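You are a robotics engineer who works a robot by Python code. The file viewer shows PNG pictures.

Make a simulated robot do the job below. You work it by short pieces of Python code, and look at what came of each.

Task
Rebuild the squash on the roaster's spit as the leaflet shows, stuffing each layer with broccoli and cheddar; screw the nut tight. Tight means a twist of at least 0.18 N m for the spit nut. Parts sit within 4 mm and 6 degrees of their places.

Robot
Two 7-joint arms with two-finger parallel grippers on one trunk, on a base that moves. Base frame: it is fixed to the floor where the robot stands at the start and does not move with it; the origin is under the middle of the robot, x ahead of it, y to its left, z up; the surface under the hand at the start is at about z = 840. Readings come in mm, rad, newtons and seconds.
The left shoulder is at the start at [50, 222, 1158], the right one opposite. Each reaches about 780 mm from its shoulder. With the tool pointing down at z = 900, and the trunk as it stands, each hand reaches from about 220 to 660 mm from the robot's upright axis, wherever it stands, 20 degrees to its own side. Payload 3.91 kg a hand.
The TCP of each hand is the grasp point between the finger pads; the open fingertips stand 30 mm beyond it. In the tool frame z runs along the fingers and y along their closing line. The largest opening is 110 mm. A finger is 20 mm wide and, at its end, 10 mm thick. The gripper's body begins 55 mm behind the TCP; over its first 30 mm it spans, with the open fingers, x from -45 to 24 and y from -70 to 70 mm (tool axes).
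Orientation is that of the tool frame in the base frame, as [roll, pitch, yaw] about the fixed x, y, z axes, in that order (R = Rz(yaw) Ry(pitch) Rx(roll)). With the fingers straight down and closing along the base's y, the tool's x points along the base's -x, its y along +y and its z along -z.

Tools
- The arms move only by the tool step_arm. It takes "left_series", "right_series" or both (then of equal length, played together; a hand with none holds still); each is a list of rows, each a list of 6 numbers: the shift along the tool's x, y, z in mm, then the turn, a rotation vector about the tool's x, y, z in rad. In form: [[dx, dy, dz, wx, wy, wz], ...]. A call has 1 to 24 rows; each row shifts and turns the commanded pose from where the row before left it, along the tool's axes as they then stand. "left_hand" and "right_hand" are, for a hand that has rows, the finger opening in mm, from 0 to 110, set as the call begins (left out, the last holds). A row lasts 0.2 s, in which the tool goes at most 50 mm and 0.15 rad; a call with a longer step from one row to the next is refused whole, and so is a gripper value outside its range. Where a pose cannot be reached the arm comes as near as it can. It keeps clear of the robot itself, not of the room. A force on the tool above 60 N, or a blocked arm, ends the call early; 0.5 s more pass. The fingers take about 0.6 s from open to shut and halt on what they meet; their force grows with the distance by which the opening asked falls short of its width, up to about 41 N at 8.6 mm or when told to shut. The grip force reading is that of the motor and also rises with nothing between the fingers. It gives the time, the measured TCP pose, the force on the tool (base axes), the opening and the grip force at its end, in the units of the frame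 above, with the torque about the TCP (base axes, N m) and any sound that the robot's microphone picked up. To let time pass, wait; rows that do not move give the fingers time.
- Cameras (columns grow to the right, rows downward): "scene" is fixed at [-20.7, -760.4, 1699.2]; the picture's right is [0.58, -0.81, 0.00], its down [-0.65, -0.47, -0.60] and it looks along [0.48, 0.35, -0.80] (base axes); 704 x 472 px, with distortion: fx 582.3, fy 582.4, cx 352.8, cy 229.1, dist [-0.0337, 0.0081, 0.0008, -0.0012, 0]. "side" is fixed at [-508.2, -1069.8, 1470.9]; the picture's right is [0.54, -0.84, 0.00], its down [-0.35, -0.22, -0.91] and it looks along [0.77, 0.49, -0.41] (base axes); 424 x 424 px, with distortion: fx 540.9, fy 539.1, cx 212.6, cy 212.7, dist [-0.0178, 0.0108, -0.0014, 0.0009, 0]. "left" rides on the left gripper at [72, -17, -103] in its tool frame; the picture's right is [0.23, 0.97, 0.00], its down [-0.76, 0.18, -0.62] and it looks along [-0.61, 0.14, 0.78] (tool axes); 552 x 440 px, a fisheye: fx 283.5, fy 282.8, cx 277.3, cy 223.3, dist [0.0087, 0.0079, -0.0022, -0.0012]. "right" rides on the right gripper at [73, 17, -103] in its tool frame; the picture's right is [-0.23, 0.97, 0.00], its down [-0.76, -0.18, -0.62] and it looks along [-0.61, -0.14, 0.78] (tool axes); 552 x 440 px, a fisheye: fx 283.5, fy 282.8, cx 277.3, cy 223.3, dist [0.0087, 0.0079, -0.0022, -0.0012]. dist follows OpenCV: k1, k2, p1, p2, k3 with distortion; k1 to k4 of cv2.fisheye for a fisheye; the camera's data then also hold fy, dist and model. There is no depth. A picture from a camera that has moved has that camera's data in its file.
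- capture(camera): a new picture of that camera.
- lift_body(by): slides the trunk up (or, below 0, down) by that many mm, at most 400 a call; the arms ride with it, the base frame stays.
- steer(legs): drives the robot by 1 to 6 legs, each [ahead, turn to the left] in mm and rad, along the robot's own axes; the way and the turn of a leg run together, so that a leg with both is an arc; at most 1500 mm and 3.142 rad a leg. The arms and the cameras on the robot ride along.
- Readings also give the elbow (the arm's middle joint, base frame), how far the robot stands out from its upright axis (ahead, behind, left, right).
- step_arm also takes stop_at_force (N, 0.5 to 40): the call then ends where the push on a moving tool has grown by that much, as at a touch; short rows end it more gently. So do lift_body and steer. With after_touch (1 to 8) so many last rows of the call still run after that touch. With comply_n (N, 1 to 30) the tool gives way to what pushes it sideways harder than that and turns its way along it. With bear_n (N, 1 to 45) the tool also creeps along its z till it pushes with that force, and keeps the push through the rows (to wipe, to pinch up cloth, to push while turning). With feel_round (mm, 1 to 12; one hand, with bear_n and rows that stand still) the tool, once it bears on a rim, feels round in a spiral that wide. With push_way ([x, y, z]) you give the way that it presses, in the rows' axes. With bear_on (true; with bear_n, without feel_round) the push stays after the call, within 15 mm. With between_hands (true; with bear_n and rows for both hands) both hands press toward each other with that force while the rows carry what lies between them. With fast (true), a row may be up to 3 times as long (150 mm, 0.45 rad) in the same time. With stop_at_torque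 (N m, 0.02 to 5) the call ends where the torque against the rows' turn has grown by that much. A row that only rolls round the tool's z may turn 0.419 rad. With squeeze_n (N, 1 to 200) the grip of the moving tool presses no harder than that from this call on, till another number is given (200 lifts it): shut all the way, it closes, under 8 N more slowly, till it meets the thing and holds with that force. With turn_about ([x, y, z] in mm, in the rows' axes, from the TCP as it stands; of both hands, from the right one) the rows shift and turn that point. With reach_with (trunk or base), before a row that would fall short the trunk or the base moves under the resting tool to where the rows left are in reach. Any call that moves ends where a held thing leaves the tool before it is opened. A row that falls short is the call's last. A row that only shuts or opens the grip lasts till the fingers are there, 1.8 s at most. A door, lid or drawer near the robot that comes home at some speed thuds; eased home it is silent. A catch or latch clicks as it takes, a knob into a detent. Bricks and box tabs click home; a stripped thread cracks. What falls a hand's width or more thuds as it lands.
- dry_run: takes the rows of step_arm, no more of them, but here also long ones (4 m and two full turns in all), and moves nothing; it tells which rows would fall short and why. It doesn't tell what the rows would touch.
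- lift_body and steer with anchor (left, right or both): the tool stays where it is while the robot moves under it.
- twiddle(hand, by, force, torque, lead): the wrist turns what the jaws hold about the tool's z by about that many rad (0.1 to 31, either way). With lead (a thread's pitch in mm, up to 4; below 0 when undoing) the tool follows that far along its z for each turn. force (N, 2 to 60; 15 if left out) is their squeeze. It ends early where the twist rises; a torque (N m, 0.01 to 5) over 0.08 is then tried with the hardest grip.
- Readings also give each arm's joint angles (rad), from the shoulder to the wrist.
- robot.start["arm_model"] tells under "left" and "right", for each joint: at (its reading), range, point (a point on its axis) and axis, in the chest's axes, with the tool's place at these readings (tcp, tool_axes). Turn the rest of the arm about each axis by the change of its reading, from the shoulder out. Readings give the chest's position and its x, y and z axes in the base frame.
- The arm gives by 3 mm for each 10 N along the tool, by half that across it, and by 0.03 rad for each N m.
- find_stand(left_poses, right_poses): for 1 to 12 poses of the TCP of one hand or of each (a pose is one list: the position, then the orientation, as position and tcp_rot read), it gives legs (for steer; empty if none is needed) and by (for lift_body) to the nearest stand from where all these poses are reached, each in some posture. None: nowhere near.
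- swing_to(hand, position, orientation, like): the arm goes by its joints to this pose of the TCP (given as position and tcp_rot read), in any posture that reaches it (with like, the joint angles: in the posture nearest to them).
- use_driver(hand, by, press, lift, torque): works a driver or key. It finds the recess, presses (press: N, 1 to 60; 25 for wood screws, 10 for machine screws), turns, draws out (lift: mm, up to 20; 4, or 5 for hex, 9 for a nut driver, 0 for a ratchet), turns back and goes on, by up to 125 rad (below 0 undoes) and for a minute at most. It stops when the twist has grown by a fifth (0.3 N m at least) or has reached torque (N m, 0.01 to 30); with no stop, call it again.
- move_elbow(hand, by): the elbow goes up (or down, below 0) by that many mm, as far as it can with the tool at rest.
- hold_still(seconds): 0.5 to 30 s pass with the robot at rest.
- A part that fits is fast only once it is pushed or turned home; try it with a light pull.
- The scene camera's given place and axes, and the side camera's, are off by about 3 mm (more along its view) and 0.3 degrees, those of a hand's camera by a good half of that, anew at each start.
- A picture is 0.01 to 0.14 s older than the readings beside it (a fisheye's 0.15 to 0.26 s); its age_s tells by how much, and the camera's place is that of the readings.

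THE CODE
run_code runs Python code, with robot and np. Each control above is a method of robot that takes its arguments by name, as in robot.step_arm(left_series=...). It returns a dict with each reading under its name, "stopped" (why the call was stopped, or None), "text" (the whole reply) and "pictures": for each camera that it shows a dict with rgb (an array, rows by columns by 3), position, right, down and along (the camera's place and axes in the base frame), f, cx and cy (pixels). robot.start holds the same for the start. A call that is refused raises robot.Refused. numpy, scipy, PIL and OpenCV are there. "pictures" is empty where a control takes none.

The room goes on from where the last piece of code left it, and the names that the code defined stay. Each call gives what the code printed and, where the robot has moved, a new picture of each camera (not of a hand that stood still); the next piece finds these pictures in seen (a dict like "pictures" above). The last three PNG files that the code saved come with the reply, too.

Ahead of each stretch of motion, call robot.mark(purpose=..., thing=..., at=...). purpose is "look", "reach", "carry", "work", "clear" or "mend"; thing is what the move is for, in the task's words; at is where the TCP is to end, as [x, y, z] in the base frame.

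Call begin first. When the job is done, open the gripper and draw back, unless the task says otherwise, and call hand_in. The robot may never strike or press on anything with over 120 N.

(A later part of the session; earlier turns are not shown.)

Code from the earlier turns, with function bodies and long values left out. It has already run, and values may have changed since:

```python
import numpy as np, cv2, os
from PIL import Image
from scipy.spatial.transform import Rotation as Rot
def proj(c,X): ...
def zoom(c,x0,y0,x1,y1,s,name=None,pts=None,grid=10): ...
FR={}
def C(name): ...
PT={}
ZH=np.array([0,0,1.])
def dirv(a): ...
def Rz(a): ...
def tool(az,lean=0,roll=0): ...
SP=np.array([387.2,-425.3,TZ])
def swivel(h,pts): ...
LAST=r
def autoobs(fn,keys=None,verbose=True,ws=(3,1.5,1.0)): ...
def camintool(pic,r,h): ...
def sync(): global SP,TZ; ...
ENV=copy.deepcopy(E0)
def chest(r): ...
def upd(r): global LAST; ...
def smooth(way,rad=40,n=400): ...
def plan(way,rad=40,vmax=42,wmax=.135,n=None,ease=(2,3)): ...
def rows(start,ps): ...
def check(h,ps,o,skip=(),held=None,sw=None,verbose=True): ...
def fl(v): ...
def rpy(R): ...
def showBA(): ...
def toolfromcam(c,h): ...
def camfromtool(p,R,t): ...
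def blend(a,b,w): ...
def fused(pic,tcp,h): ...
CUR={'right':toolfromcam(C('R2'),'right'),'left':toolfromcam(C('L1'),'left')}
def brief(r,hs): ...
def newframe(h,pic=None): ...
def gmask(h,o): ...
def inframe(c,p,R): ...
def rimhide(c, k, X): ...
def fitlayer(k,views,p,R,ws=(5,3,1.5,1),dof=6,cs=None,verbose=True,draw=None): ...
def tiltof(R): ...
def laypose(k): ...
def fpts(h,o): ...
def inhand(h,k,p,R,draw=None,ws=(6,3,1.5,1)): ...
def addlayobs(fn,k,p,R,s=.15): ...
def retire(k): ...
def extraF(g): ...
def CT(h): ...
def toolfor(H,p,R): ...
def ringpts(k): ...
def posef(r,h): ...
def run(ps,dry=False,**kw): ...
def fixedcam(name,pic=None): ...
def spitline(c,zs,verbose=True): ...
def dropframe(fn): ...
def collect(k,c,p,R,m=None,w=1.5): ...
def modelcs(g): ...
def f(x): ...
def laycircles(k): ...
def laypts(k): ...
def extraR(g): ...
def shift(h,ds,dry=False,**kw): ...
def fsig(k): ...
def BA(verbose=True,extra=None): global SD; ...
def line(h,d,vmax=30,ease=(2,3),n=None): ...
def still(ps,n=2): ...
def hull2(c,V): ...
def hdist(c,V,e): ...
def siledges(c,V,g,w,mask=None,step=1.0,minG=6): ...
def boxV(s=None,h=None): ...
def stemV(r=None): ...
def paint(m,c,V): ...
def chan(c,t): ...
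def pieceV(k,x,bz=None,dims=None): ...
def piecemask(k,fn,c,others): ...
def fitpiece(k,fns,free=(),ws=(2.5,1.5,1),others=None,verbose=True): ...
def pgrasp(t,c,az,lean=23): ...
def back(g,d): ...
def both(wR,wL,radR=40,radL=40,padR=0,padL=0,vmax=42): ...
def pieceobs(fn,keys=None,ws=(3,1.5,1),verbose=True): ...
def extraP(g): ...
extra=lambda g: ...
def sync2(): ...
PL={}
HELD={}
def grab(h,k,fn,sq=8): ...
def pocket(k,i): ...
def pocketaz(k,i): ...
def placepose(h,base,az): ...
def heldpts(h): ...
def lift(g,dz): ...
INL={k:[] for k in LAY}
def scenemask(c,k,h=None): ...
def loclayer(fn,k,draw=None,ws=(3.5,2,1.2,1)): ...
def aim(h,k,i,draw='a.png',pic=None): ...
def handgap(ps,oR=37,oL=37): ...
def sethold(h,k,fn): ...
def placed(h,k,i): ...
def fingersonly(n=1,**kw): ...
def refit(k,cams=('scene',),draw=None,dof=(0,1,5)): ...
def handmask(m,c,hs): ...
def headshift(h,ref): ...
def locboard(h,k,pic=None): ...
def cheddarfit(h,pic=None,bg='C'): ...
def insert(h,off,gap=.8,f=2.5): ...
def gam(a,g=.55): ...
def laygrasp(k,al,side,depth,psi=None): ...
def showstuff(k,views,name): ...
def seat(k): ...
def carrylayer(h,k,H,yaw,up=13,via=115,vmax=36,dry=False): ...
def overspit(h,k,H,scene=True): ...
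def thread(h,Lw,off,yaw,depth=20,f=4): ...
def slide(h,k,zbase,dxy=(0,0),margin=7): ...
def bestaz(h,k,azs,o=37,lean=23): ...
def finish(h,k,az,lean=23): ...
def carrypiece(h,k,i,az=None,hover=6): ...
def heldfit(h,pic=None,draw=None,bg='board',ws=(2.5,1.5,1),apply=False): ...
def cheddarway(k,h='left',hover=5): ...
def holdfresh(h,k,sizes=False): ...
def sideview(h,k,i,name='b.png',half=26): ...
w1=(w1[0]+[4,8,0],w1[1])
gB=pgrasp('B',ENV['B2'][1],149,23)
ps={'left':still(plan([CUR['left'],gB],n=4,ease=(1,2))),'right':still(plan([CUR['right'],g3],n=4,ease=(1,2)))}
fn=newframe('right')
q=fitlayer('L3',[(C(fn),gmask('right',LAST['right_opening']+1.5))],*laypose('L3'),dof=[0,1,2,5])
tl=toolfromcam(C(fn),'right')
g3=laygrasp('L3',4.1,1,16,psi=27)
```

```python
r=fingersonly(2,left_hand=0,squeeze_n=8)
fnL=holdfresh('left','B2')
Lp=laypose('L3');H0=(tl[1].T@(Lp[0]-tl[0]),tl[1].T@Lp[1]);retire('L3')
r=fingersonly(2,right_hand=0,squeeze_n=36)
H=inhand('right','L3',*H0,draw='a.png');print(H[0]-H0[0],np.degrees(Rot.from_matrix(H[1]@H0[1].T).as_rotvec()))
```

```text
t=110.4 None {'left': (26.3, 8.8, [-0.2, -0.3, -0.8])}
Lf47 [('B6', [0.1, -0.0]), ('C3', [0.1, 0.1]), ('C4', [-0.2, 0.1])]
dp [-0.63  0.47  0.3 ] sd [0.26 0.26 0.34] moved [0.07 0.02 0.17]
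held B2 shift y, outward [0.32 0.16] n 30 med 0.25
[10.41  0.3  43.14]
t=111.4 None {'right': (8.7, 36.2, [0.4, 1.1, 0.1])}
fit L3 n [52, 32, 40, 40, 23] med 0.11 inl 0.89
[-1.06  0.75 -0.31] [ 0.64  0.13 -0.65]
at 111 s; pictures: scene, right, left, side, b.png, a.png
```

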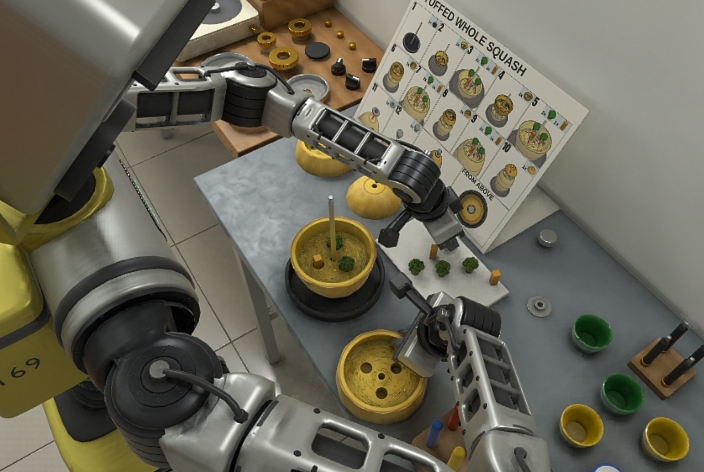

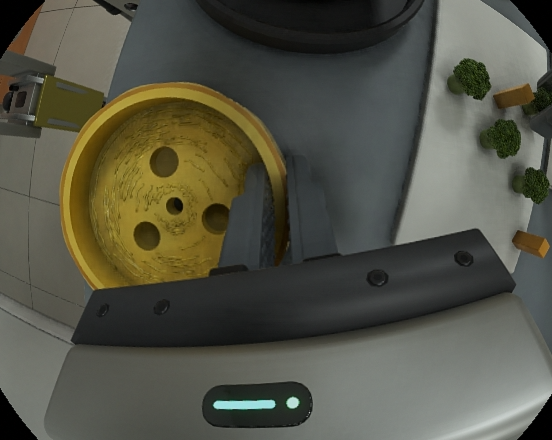

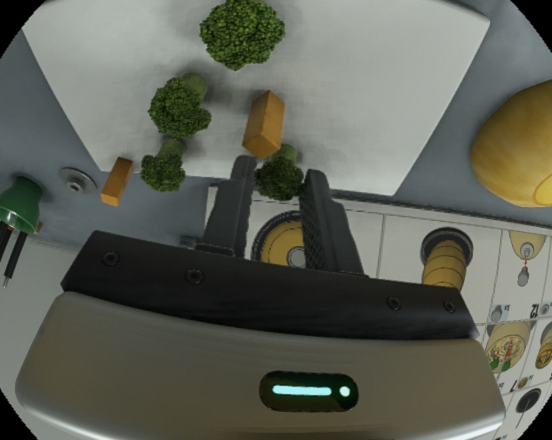

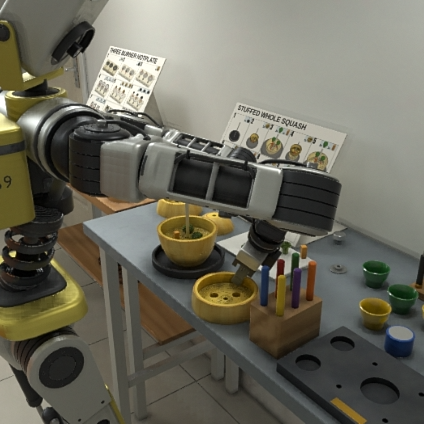

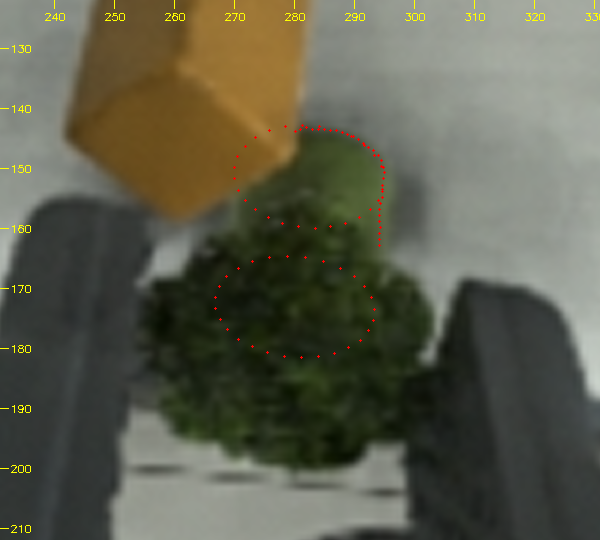

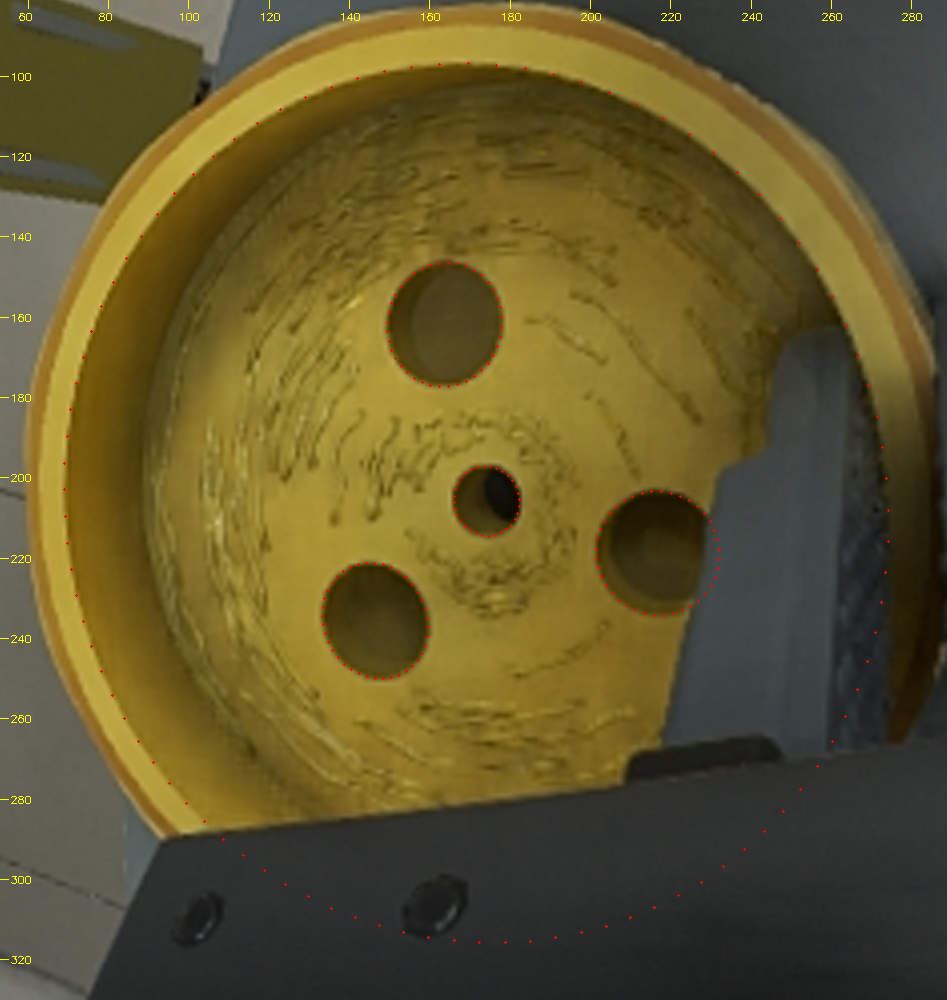

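```python
c0=CUR['left']
sb=placepose('left',np.array([*(SP+dirv(42)*175)[:2],975]),48)
m1=placepose('left',np.array([*(SP+dirv(5)*190)[:2],955]),105)
wL=[c0,(c0[0]+[4,0,62],c0[1]),m1,sb]
def layerway(h,H,yaw,up=13,via=115):
    hov=toolfor(H,np.array([SP[0],SP[1],PT['tip'][2]+up]),Rz(yaw));c0=CUR[h]
    d=(c0[0]+c0[1]@H[0])-SP;d[2]=0;d/=np.linalg.norm(d)
    return [c0,lift(c0,90),(hov[0]+d*via+ZH*14,blend(c0,hov,.85)[1]),hov],hov
wR,hov=layerway('right',H,28.6)
pR=plan(wR,[70,60],vmax=36);pL=plan(wL,[40,70],n=len(pR)-1)
ps={'right':still(pR,3),'left':still(pL,4)};print(len(ps['right']))
check('right',ps['right'],10,skip=('L3',),held=ringpts('L3')@H[1].T+H[0]);check('left',ps['left'],27,held=heldpts('left'));handgap(ps)
print(run(ps,dry=True),hov[0],sb[0])
```

```text
18
right 18 rows; joint margin (0.16, 4, 9) [('h:table', (11.0, 0)), ('h:block', (12.6, 0)), ('h:spit', (22.9, 11)), ('b:block', (24.0, 0)), ('f:table', (28.8, 0)), ('b:peg0', (34.4, 0))]
left 18 rows; joint margin (0.47, 6, 17) [('h:C3', (16.3, 0)), ('f:C3', (18.6, 0)), ('h:table', (27.0, 0)), ('f:B6', (28.9, 0)), ('f:B3', (29.6, 0)), ('b:L2', (32.8, 0))]
hand gap (82, 0)
True [ 407.03 -482.68 1125.68] [ 522.71 -303.08 1018.77]
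at 111 s; pictures: scene, side
```

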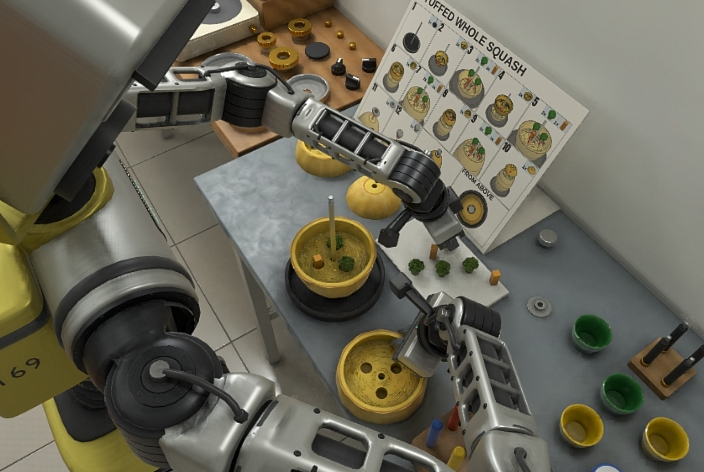

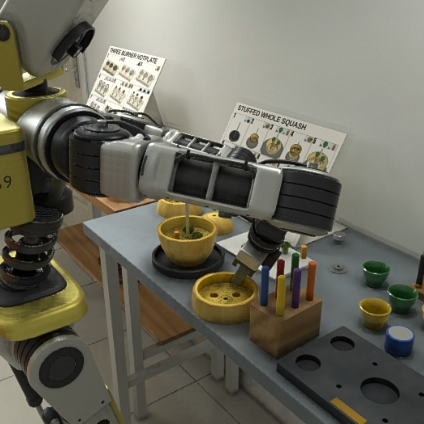

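```python
robot.mark(purpose='carry',thing='third squash layer',at=fl(toolfor(H,seat('L3'),Rz(28.6))[0]))
r=run(ps);CUR['right']=(CUR['right'][0],blend(hov,posef(r,'right'),.25)[1])
ENV.pop('L3')
H,Lw,fn=overspit('right','L3',H)
```

```text
Traceback (most recent call last):
  File "code105", line 2, in <module>
    r=run(ps);CUR['right']=(CUR['right'][0],blend(hov,posef(r,'right'),.25)[1])
  File "code36", line 11, in run
    r=upd(robot.step_arm(**a,**kw));brief(r,ps.keys())
          ~~~~~~~~~~~~~~^^^^^^^^^^
Refused: row 3 steps farther than a row can; nothing moved
at 111 s; pictures: scene, side
```

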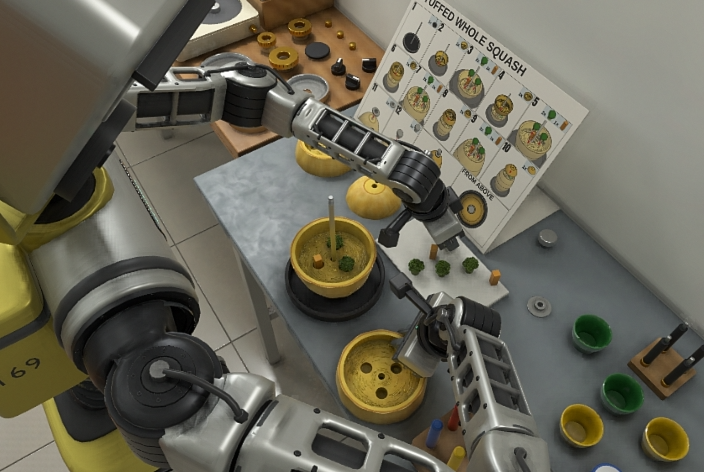

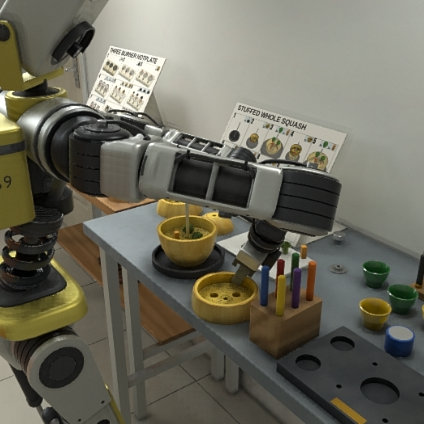

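```python
ps=both(wR,wL,[70,60],[40,70],vmax=38);ps={h:still(p,3) for h,p in ps.items()};print(len(ps['right']))
check('right',ps['right'],10,skip=('L3',),held=ringpts('L3')@H[1].T+H[0]);check('left',ps['left'],27,held=heldpts('left'))
if handgap(ps)>50 and run(ps,dry=True):
    r=run(ps);CUR['right']=(CUR['right'][0],blend(hov,posef(r,'right'),.25)[1])
    ENV.pop('L3')
    H,Lw,fn=overspit('right','L3',H)
```

```text
20
right 20 rows; joint margin (0.16, 4, 11) [('h:table', (9.7, 0)), ('h:block', (12.6, 0)), ('h:spit', (23.3, 12)), ('b:block', (23.4, 0)), ('f:table', (27.6, 0)), ('a:peg0', (34.4, 0))]
left 20 rows; joint margin (0.47, 6, 19) [('h:C3', (15.0, 0)), ('f:C3', (16.5, 0)), ('h:table', (22.2, 0)), ('f:B6', (27.3, 0)), ('f:B3', (28.1, 0)), ('b:L2', (28.1, 0))]
hand gap (82, 0)
t=115.9 stopped=None
 right p=[ 407.  -483.3 1126.8] open=8.6 grip=35.7 F=[0.2, 0.5, -3.1] M=[-0.19, -0.03, 0.05] q=[ 2.08  0.61 -1.78  2.21 -1.63  1.14  0.78] elbz=1337
 left p=[ 522.4 -300.3 1016.2] open=26.3 grip=9.2 F=[0.0, -0.9, 0.5] M=[-0.05, -0.03, 0.03] q=[ 1.29  0.88 -1.28  1.77  1.76 -1.48 -1.08] elbz=1165
 left_mean force: [-0.11, -0.2, 0.04]
 right_mean force: [0.13, -0.01, -2.9]
 left joints allow a turn about the tool's z of: [1.92, -4.189]
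 right joints allow a turn about the tool's z of: [2.269, -3.665]
  right read-target [ 0.12 -0.93  1.21] [-0.  3. -3.]
  left read-target [-0.3   2.63 -2.5 ] [-3. -1.  6.]
Rf48 [('L4c', [1.6, -0.8]), ('cap', [1.1, -0.0])]
Rf48 [('C3', [0.4, 0.8]), ('C4', [0.1, 1.4])]
fit L3 n [53, 32, 40, 40, 21] med 0.1 inl 0.95
slip [-0.9   0.84  2.62] [-1.99  1.74 -1.23]
hand cam [ 0.4  -2.   12.03] (array([-2.4 ,  1.25]), 29.4) dp [ 0.12 -0.07 -0.35] sd [0.42 0.39 0.4 ]
fit L3 n [39, 7] med 0.1 inl 0.91
scene [ 0.08 -2.16 12.03]
at 116 s; pictures: scene, right, left, side, a.png
```

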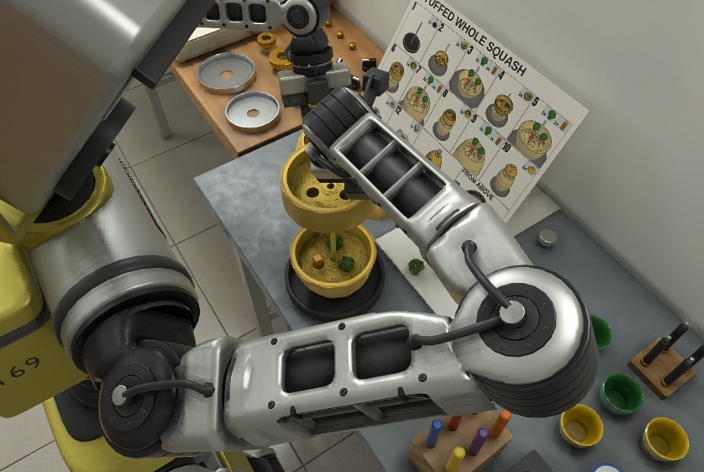

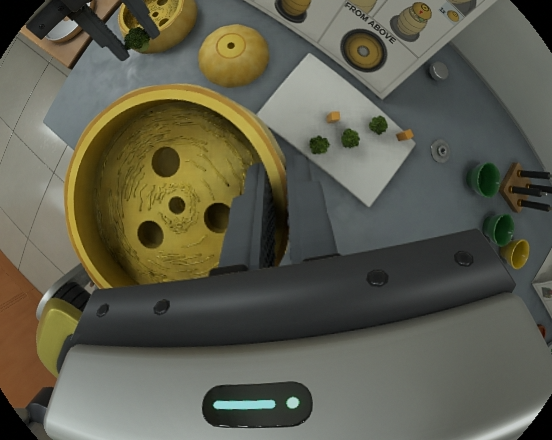

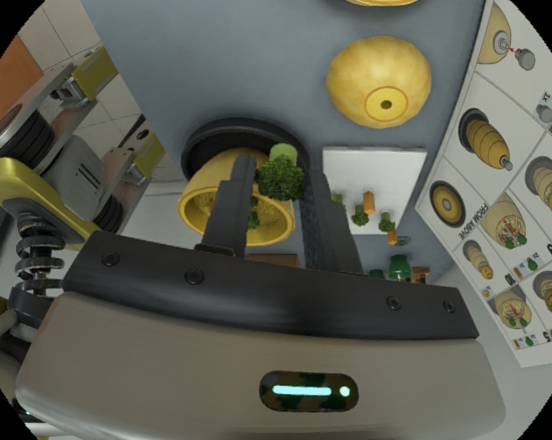

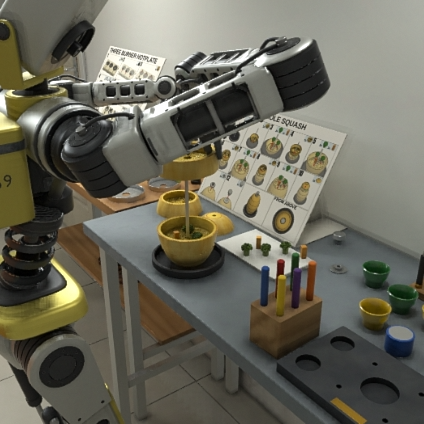

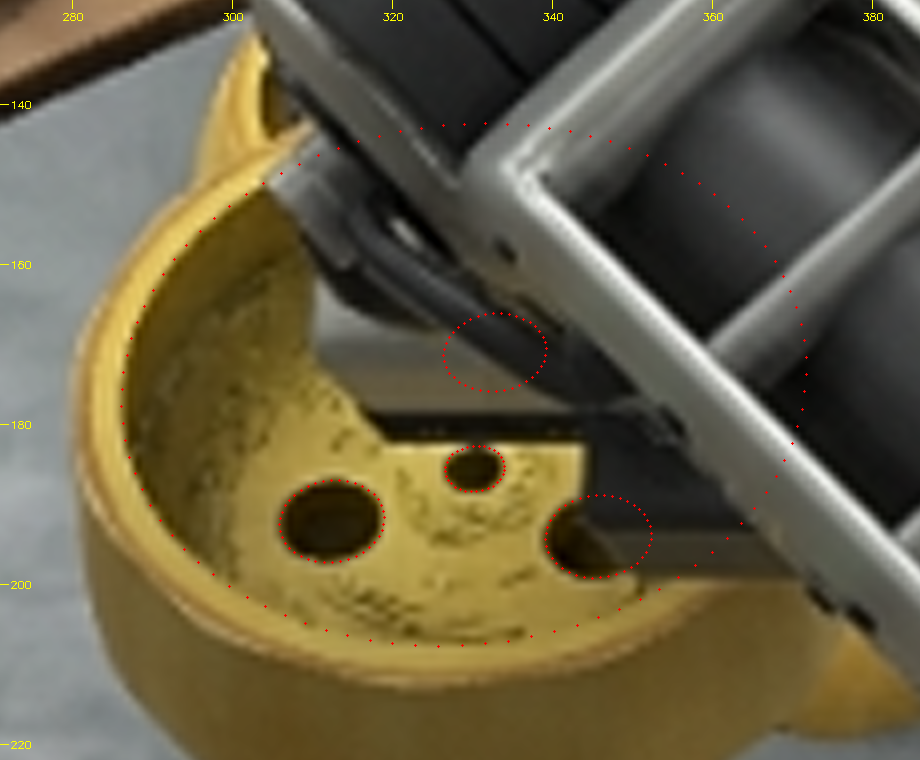

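```python
off=np.array([.22,-2.08,12.03])
r=thread('right',Lw,off,28.6)
```

```text
t=118.1 stopped=None
 right p=[ 407.5 -481.8 1092.8] open=8.6 grip=35.6 F=[-0.4, 0.3, -2.9] M=[-0.2, -0.06, 0.03] q=[ 2.02  0.59 -1.85  2.21 -1.69  1.09  0.82] elbz=1323
 right joints allow a turn about the tool's z of: [2.269, -3.84]
  right read-target [-0.51  0.88 -0.22] [-5. -6.  1.]
at 118 s; pictures: scene, right, side
```

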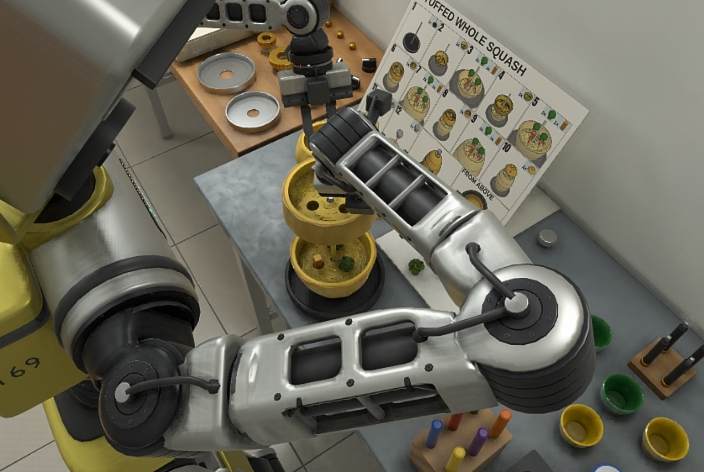

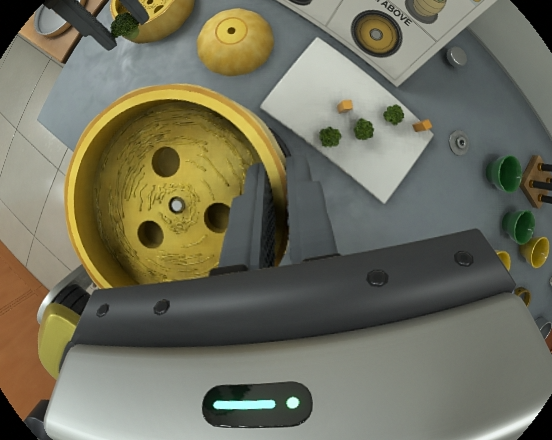

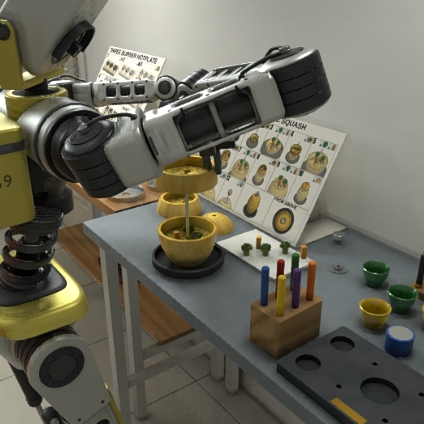

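```python
H,Lw,fn=overspit('right','L3',H)
drop=Lw[0][2]-seat('L3')[2];print(drop,SP,PT['tip'])
check('right',line('right',[0,0,-drop],vmax=15),22,skip=('L3',))
```

```text
Rf49 [('cap', [0.6, 0.4])]
Rf49 [('C3', [-0.2, -0.1]), ('C4', [-0.6, -0.4])]
fit L3 n [53, 32, 40, 40, 21] med 0.11 inl 0.93
slip [0.01 0.02 0.06] [-0.06  0.1  -0.02]
hand cam [ -0.56   1.   -19.57] (array([-0.58,  0.25]), 28.4) dp [-0.22  0.62 -1.5 ] sd [0.4  0.41 0.45]
fit L3 n [39, 11] med 0.11 inl 0.98
scene [ -0.14   0.29 -19.57]
113.0526772573835 [ 388.05 -425.85  839.67] [ 388.05 -425.85 1061.69]
right 11 rows; joint margin (0.28, 4, 2) [('b:spit', (6.4, 7)), ('f:L2', (21.2, 10)), ('f:inB4', (25.7, 10)), ('f:spit', (27.5, 4)), ('f:inB8', (47.5, 10)), ('f:L1', (59.4, 10))]
at 118 s; pictures: a.png
```

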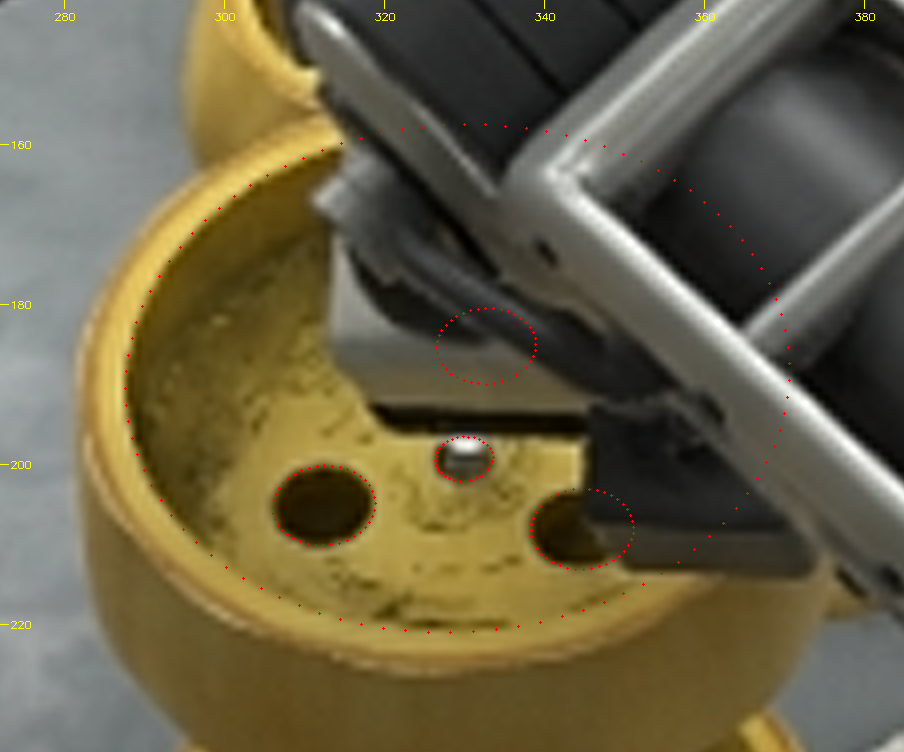

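```python
Rk=CUR['right'][1];dxy=np.array([.3,-.6,0])
ps=line('right',dxy+[0,0,-62],vmax=26,ease=(2,1));r=run({'right':ps});CUR['right']=(ps[-1][0],Rk);F=np.array(r['right_wrist_force'])
if r['stopped'] is None and np.hypot(*F[:2])<4:
    rest=drop-62
    r=shift('right',[[0,0,-z] for z in list(np.linspace(0,rest-7,10)[1:])+[rest-7+z for z in (2.5,4.5,6.2,7.6,9,10.5)]],stop_at_force=3)
    print('rest',rest,'went',ps[-1][0][2]-posef(r,'right')[0][2])
```

```text
t=119.3 stopped=None
 right p=[ 408.8 -482.2 1031.3] open=8.6 grip=35.4 F=[-1.0, -0.7, -3.2] M=[-0.16, -0.05, 0.01] q=[ 1.89  0.56 -1.96  2.22 -1.92  1.02  0.92] elbz=1288
 right joints allow a turn about the tool's z of: [2.269, -4.363]
  right read-target [ 1.86  0.07 -0.56] [-3. -5.  2.]
t=122.6 stopped=stopped in row 14 (right hand): the force on the tool changed by as much as was asked; the commanded pose now lies on the row's line, as far along as the tool got
 right p=[ 409.7 -481.5  981.2] open=8.6 grip=35.6 F=[0.3, -0.4, -1.8] M=[-0.13, 0.01, 0.03] q=[ 1.77  0.54 -2.02  2.19 -2.1   0.98  0.98] elbz=1262
 right joints allow a turn about the tool's z of: [3.142, -4.538]
 stopped in row 14 (right hand): the force on the tool changed by as much as was asked; the commanded pose now lies on the row's line, as far along as the tool got
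  right read-target [2.76 0.77 3.89] [2. 2. 2.]
rest 51.05267725738349 went 50.66416955122429
at 123 s; pictures: scene, right, side
```

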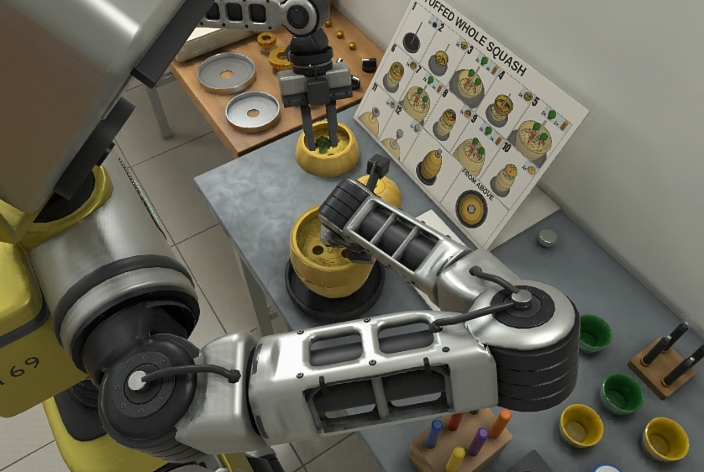

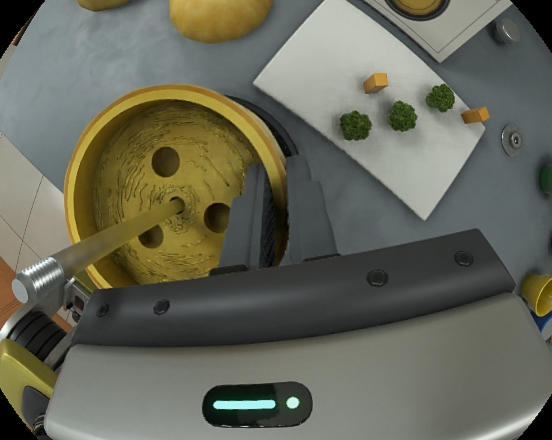

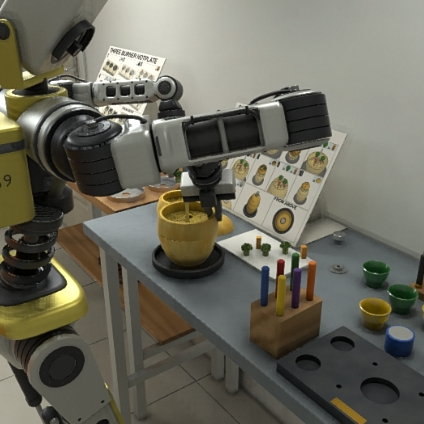

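```python
H,Lw,fn=overspit('right','L3',H,scene=False);print(Lw[0],seat('L3'))
c=C(fn);zs=np.arange(PT['tip'][2]-18,PT['tip'][2]+.1,2)
d=c['position']-SP;d[2]=0;d/=np.linalg.norm(d)
pts=proj(c,np.array([[*(SP+d*4)[:2],z] for z in zs]));print(pts)
zoom(c,0,235,100,320,11,'a.png',pts=pts,grid=10)
THR=dict(c)
pl=robot.capture(camera='left')['pictures']['left'];zoom(pl,160,100,330,280,6,'b.png')
sc=fixedcam('scene');Image.fromarray(gam(zoom(sc,275,195,395,325,7),.8)).save('c.png')
```

```text
Rf50 []
Rf50 [('B3', [-0.4, -1.3]), ('B6', [-0.5, -1.2]), ('C3', [-0.5, -1.4]), ('C4', [-0.3, -1.5])]
fit L3 n [49, 24, 40, 26, 21] med 0.11 inl 0.89
slip [ 0.07  0.06 -0.25] [ 0.03 -0.07 -0.07]
hand cam [   0.56   -0.1  -132.06] (array([-0.03,  0.03]), 28.4) dp [0.3  0.74 0.17] sd [0.36 0.39 0.44]
[ 388.63 -425.94  929.7 ] [ 388.07 -425.83  929.07]
[[ 71.91 260.32]
 [ 67.54 262.78]
 [ 63.03 265.35]
 [ 58.36 268.01]
 [ 53.53 270.79]
 [ 48.55 273.67]
 [ 43.39 276.68]
 [ 38.07 279.81]
 [ 32.57 283.08]
 [ 26.9  286.47]]
at 123 s; pictures: a.png, b.png, c.png
```

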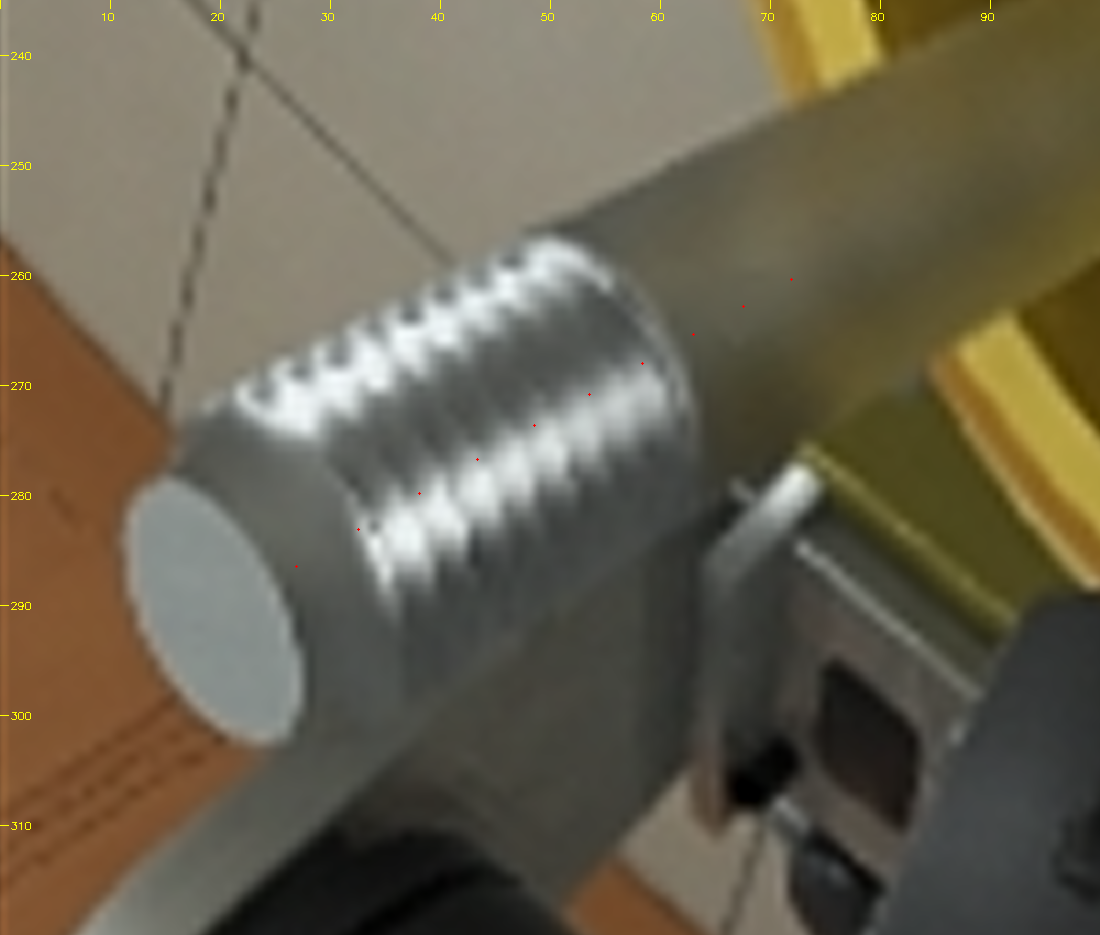

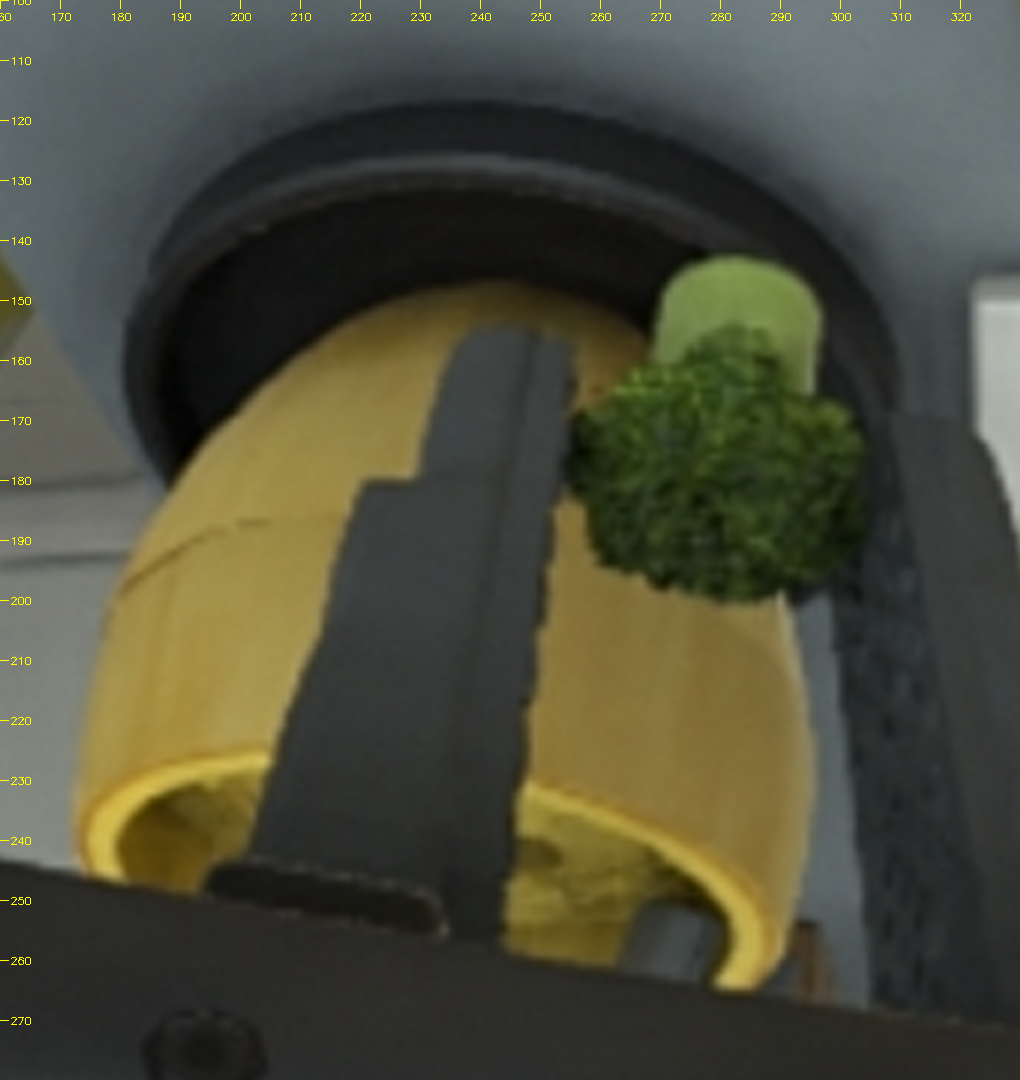

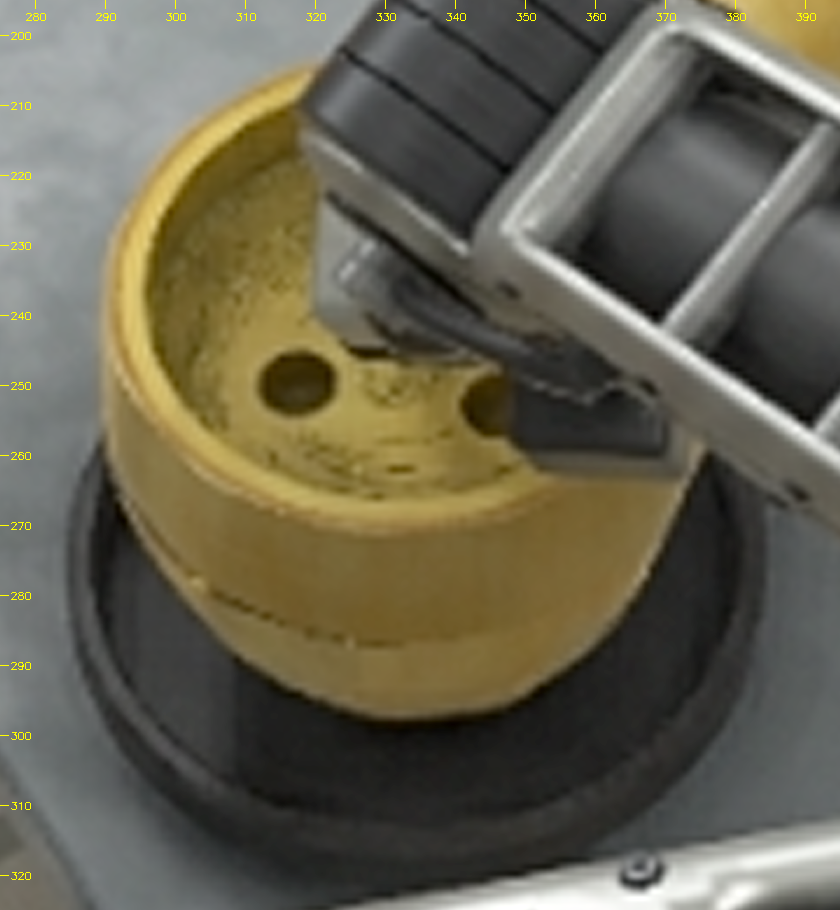

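```python
PL['L3']=(np.array([*Lw[0][:2],seat('L3')[2]]),Rz(28.4));ENV['L3']=('L3',PL['L3'][0]);print(INL.keys())
c0=CUR['right'];gR=pgrasp('B',ENV['B7'][1],-48,23)
w1=lift(back(c0,14),24);w2=(w1[0]+dirv(-61)*60+ZH*8,tool(10,-12,-3));w3_=lift(back(gR,62),22);w3_=(w3_[0]+dirv(-48)*8,blend(w2,gR,.85)[1])
wR=[c0,w1,w2,w3_,back(gR,24)]
hv=placepose('left',pocket('L3',0)+ZH*6,pocketaz('L3',0));top_=lift(hv,40);cL=CUR['left']
wL=[cL,(top_[0]+(cL[0]-top_[0])*[.5,.5,0]+ZH*6,blend(cL,hv,.6)[1]),top_,hv]
ps=both(wR,wL,[20,40,35],[30,22],padL=5);ps={h:still(p,3) for h,p in ps.items()};print(len(ps['right']))
check('right',ps['right'][:4],23);check('right',ps['right'][3:],36,skip=('B7',));check('left',ps['left'],27,held=heldpts('left'));handgap(ps)
```

```text
dict_keys(['L1', 'L2', 'L3', 'L4'])
18
right 4 rows; joint margin (0.3, 4, 0) [('f:L3', (5.6, 0)), ('b:spit', (7.7, 0)), ('f:spit', (28.6, 0)), ('f:L2', (33.9, 0)), ('f:inB4', (38.4, 0)), ('b:L3', (53.2, 0))]
right 15 rows; joint margin (0.48, 4, 0) [('f:C3', (14.9, 11)), ('f:B6', (21.6, 11)), ('f:L3', (26.0, 0)), ('b:spit', (40.6, 0)), ('f:table', (44.4, 11)), ('f:roaster', (54.5, 11))]
left 18 rows; joint margin (0.5, 6, 8) [('h:L3', (5.7, 14)), ('h:spit', (9.7, 12)), ('b:spit', (10.5, 14)), ('f:L3', (14.7, 14)), ('f:spit', (15.0, 12)), ('h:inB8', (24.6, 14))]
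hand gap (78, 17)
at 123 s; pictures: none, as the robot has not moved
```

```python
check('right',[c0]+ps['right'][:4],36)
if run(ps,dry=True):
    robot.mark(purpose='clear',thing='third squash layer',at=fl(w1[0]))
    r=fingersonly(2,right_hand=36)
    PL['L3']=refit('L3',('scene','side'));ENV['L3']=('L3',PL['L3'][0])
    robot.mark(purpose='carry',thing='broccoli into the third layer (right hand goes for the next)',at=fl(lift(hv,-15)[0]))
    r=run(ps)
    PL['L3']=refit('L3',('scene','side'));ENV['L3']=('L3',PL['L3'][0])
    fnR=locboard('right','B7')
    off,x=aim('left','L3',0)
```

```text
right 5 rows; joint margin (0.3, 4, 1) [('f:L3', (3.0, 0)), ('b:spit', (5.4, 0)), ('f:spit', (22.3, 0)), ('f:L2', (23.1, 0)), ('f:inB4', (23.3, 0)), ('b:L3', (39.3, 0))]
t=123.3 None {'right': (35.4, 0.1, [-0.6, 0.9, 0.7])}
fit L3 n [35, 40, 16] med 0.11 inl 0.91
layer moved [0.94 0.18 0.  ] yaw 30.6
t=127.1 stopped=None
 right p=[ 488.5 -542.1  915.5] open=35.4 grip=0.0 F=[0.1, 0.6, -1.0] M=[-0.02, 0.0, -0.01] q=[ 1.5   0.27 -1.93  1.08 -1.05  1.35  1.14] elbz=1192
 left p=[ 419.  -409.6  993.4] open=26.3 grip=8.1 F=[0.2, 0.6, 0.2] M=[-0.02, 0.01, 0.01] q=[ 1.28  0.52 -1.38  1.81  1.68 -1.45 -1.03] elbz=1146
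 left_mean force: [0.34, -0.1, -0.04]
 right_mean force: [0.0, -0.03, -0.08]
 left joints allow a turn about the tool's z of: [1.92, -4.014]
 right joints allow a turn about the tool's z of: [2.094, -4.189]
  right read-target [ 1.33  1.67 -0.11] [ 1. -7.  4.]
  left read-target [ 0.72 -0.22  0.38] [-4.  3.  0.]
fit L3 n [79, 40, 40, 76, 8] med 0.1 inl 0.91
layer moved [-0.18  0.1   0.  ] yaw 28.4
Rf51 [('cap', [-0.0, 0.0])]
Rf51 [('B6', [0.1, 0.1]), ('B7', [-0.1, 0.2]), ('C3', [0.1, -0.2])]
Rf51 dp [ 0.07 -0.04  0.66] cmd err [-0.16 -0.16 -0.21]
B7 in tool [ 2.35  0.7  47.75]
held B2 shift y, outward [ 0.55 -0.14] n 24 med 0.25
loc L3 [130, 7] med 0.1 inl 0.99 dp [ 0.96 -1.35 -0.85] [-1.9 -1.1  0.4] marks 3
piece base - pocket mouth [ 1.35 -0.53  5.68] tilt (array([0.24, 0.33]), -120.7) cmd err [ 2.02  0.06 -0.53]
at 127 s; pictures: scene, right, left, side, a.png
```

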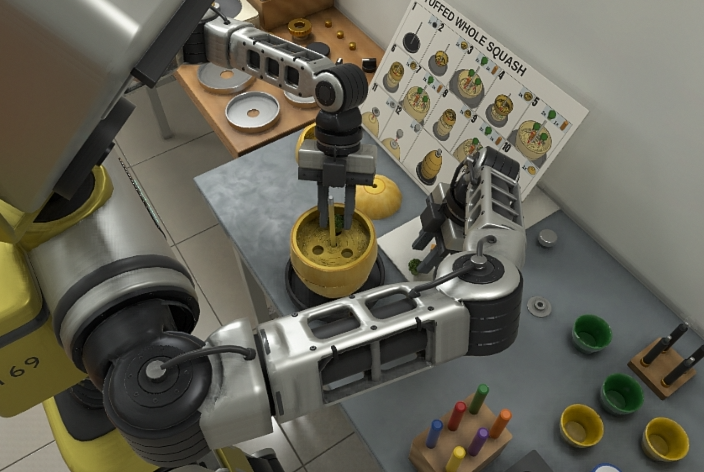

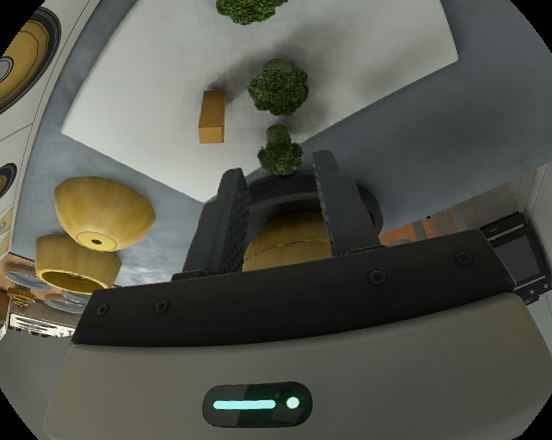

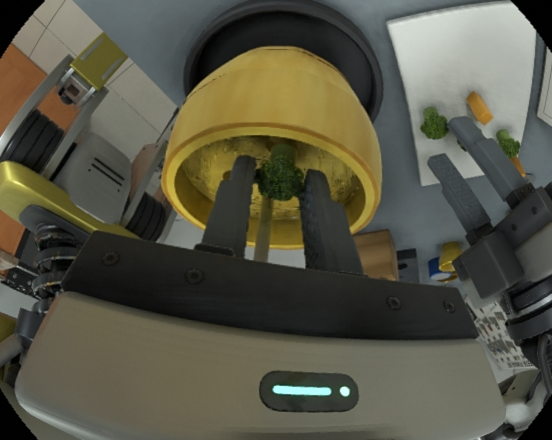

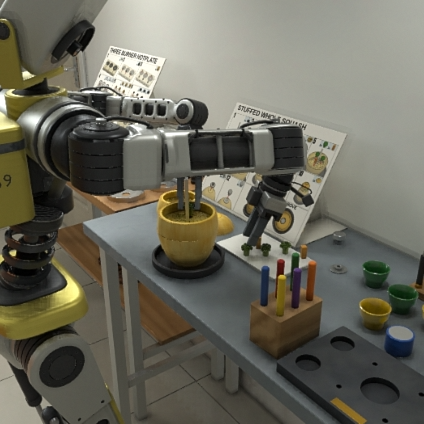

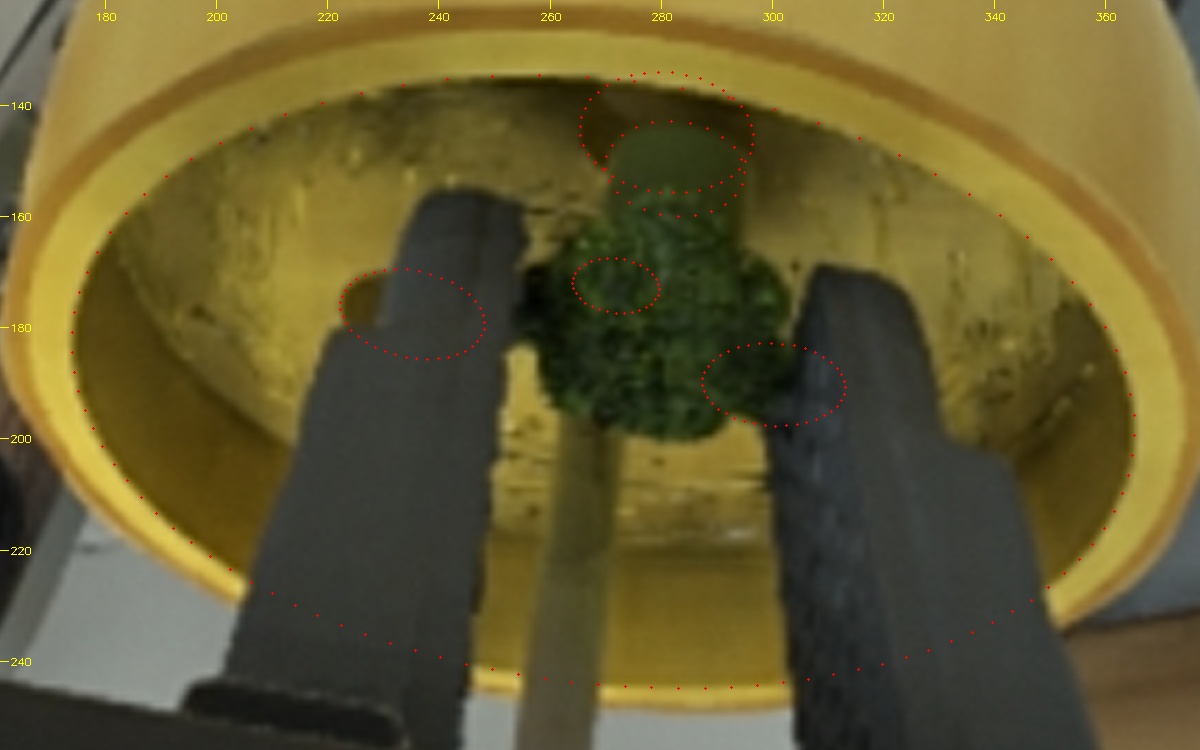

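```python
def withshift(h,off,x,w=.7):
    Hh=HELD[h];z=Hh['R'][:,2];o=np.array([1.,0,0])-z*z[0];o/=np.linalg.norm(o)
    return off+w*CUR[h][1]@(np.array([[0,1,0],o]).T@x) if x is not None else off
r=insert('left',withshift('left',off,x),gap=.6)
```

```text
t=128.6 stopped=None
 left p=[ 417.1 -408.7  979.1] open=26.3 grip=9.5 F=[0.4, -0.2, -0.5] M=[0.05, -0.01, -0.02] q=[ 1.26  0.52 -1.4   1.81  1.66 -1.43 -1.04] elbz=1138
 left joints allow a turn about the tool's z of: [1.92, -4.014]
  left read-target [-2.02 -0.21  1.28] [-2.  2.  0.]
went down 13.5 of 14.8
piece moved in the fingers (px) 0 0 0.75
at 129 s; pictures: scene, left, side
```

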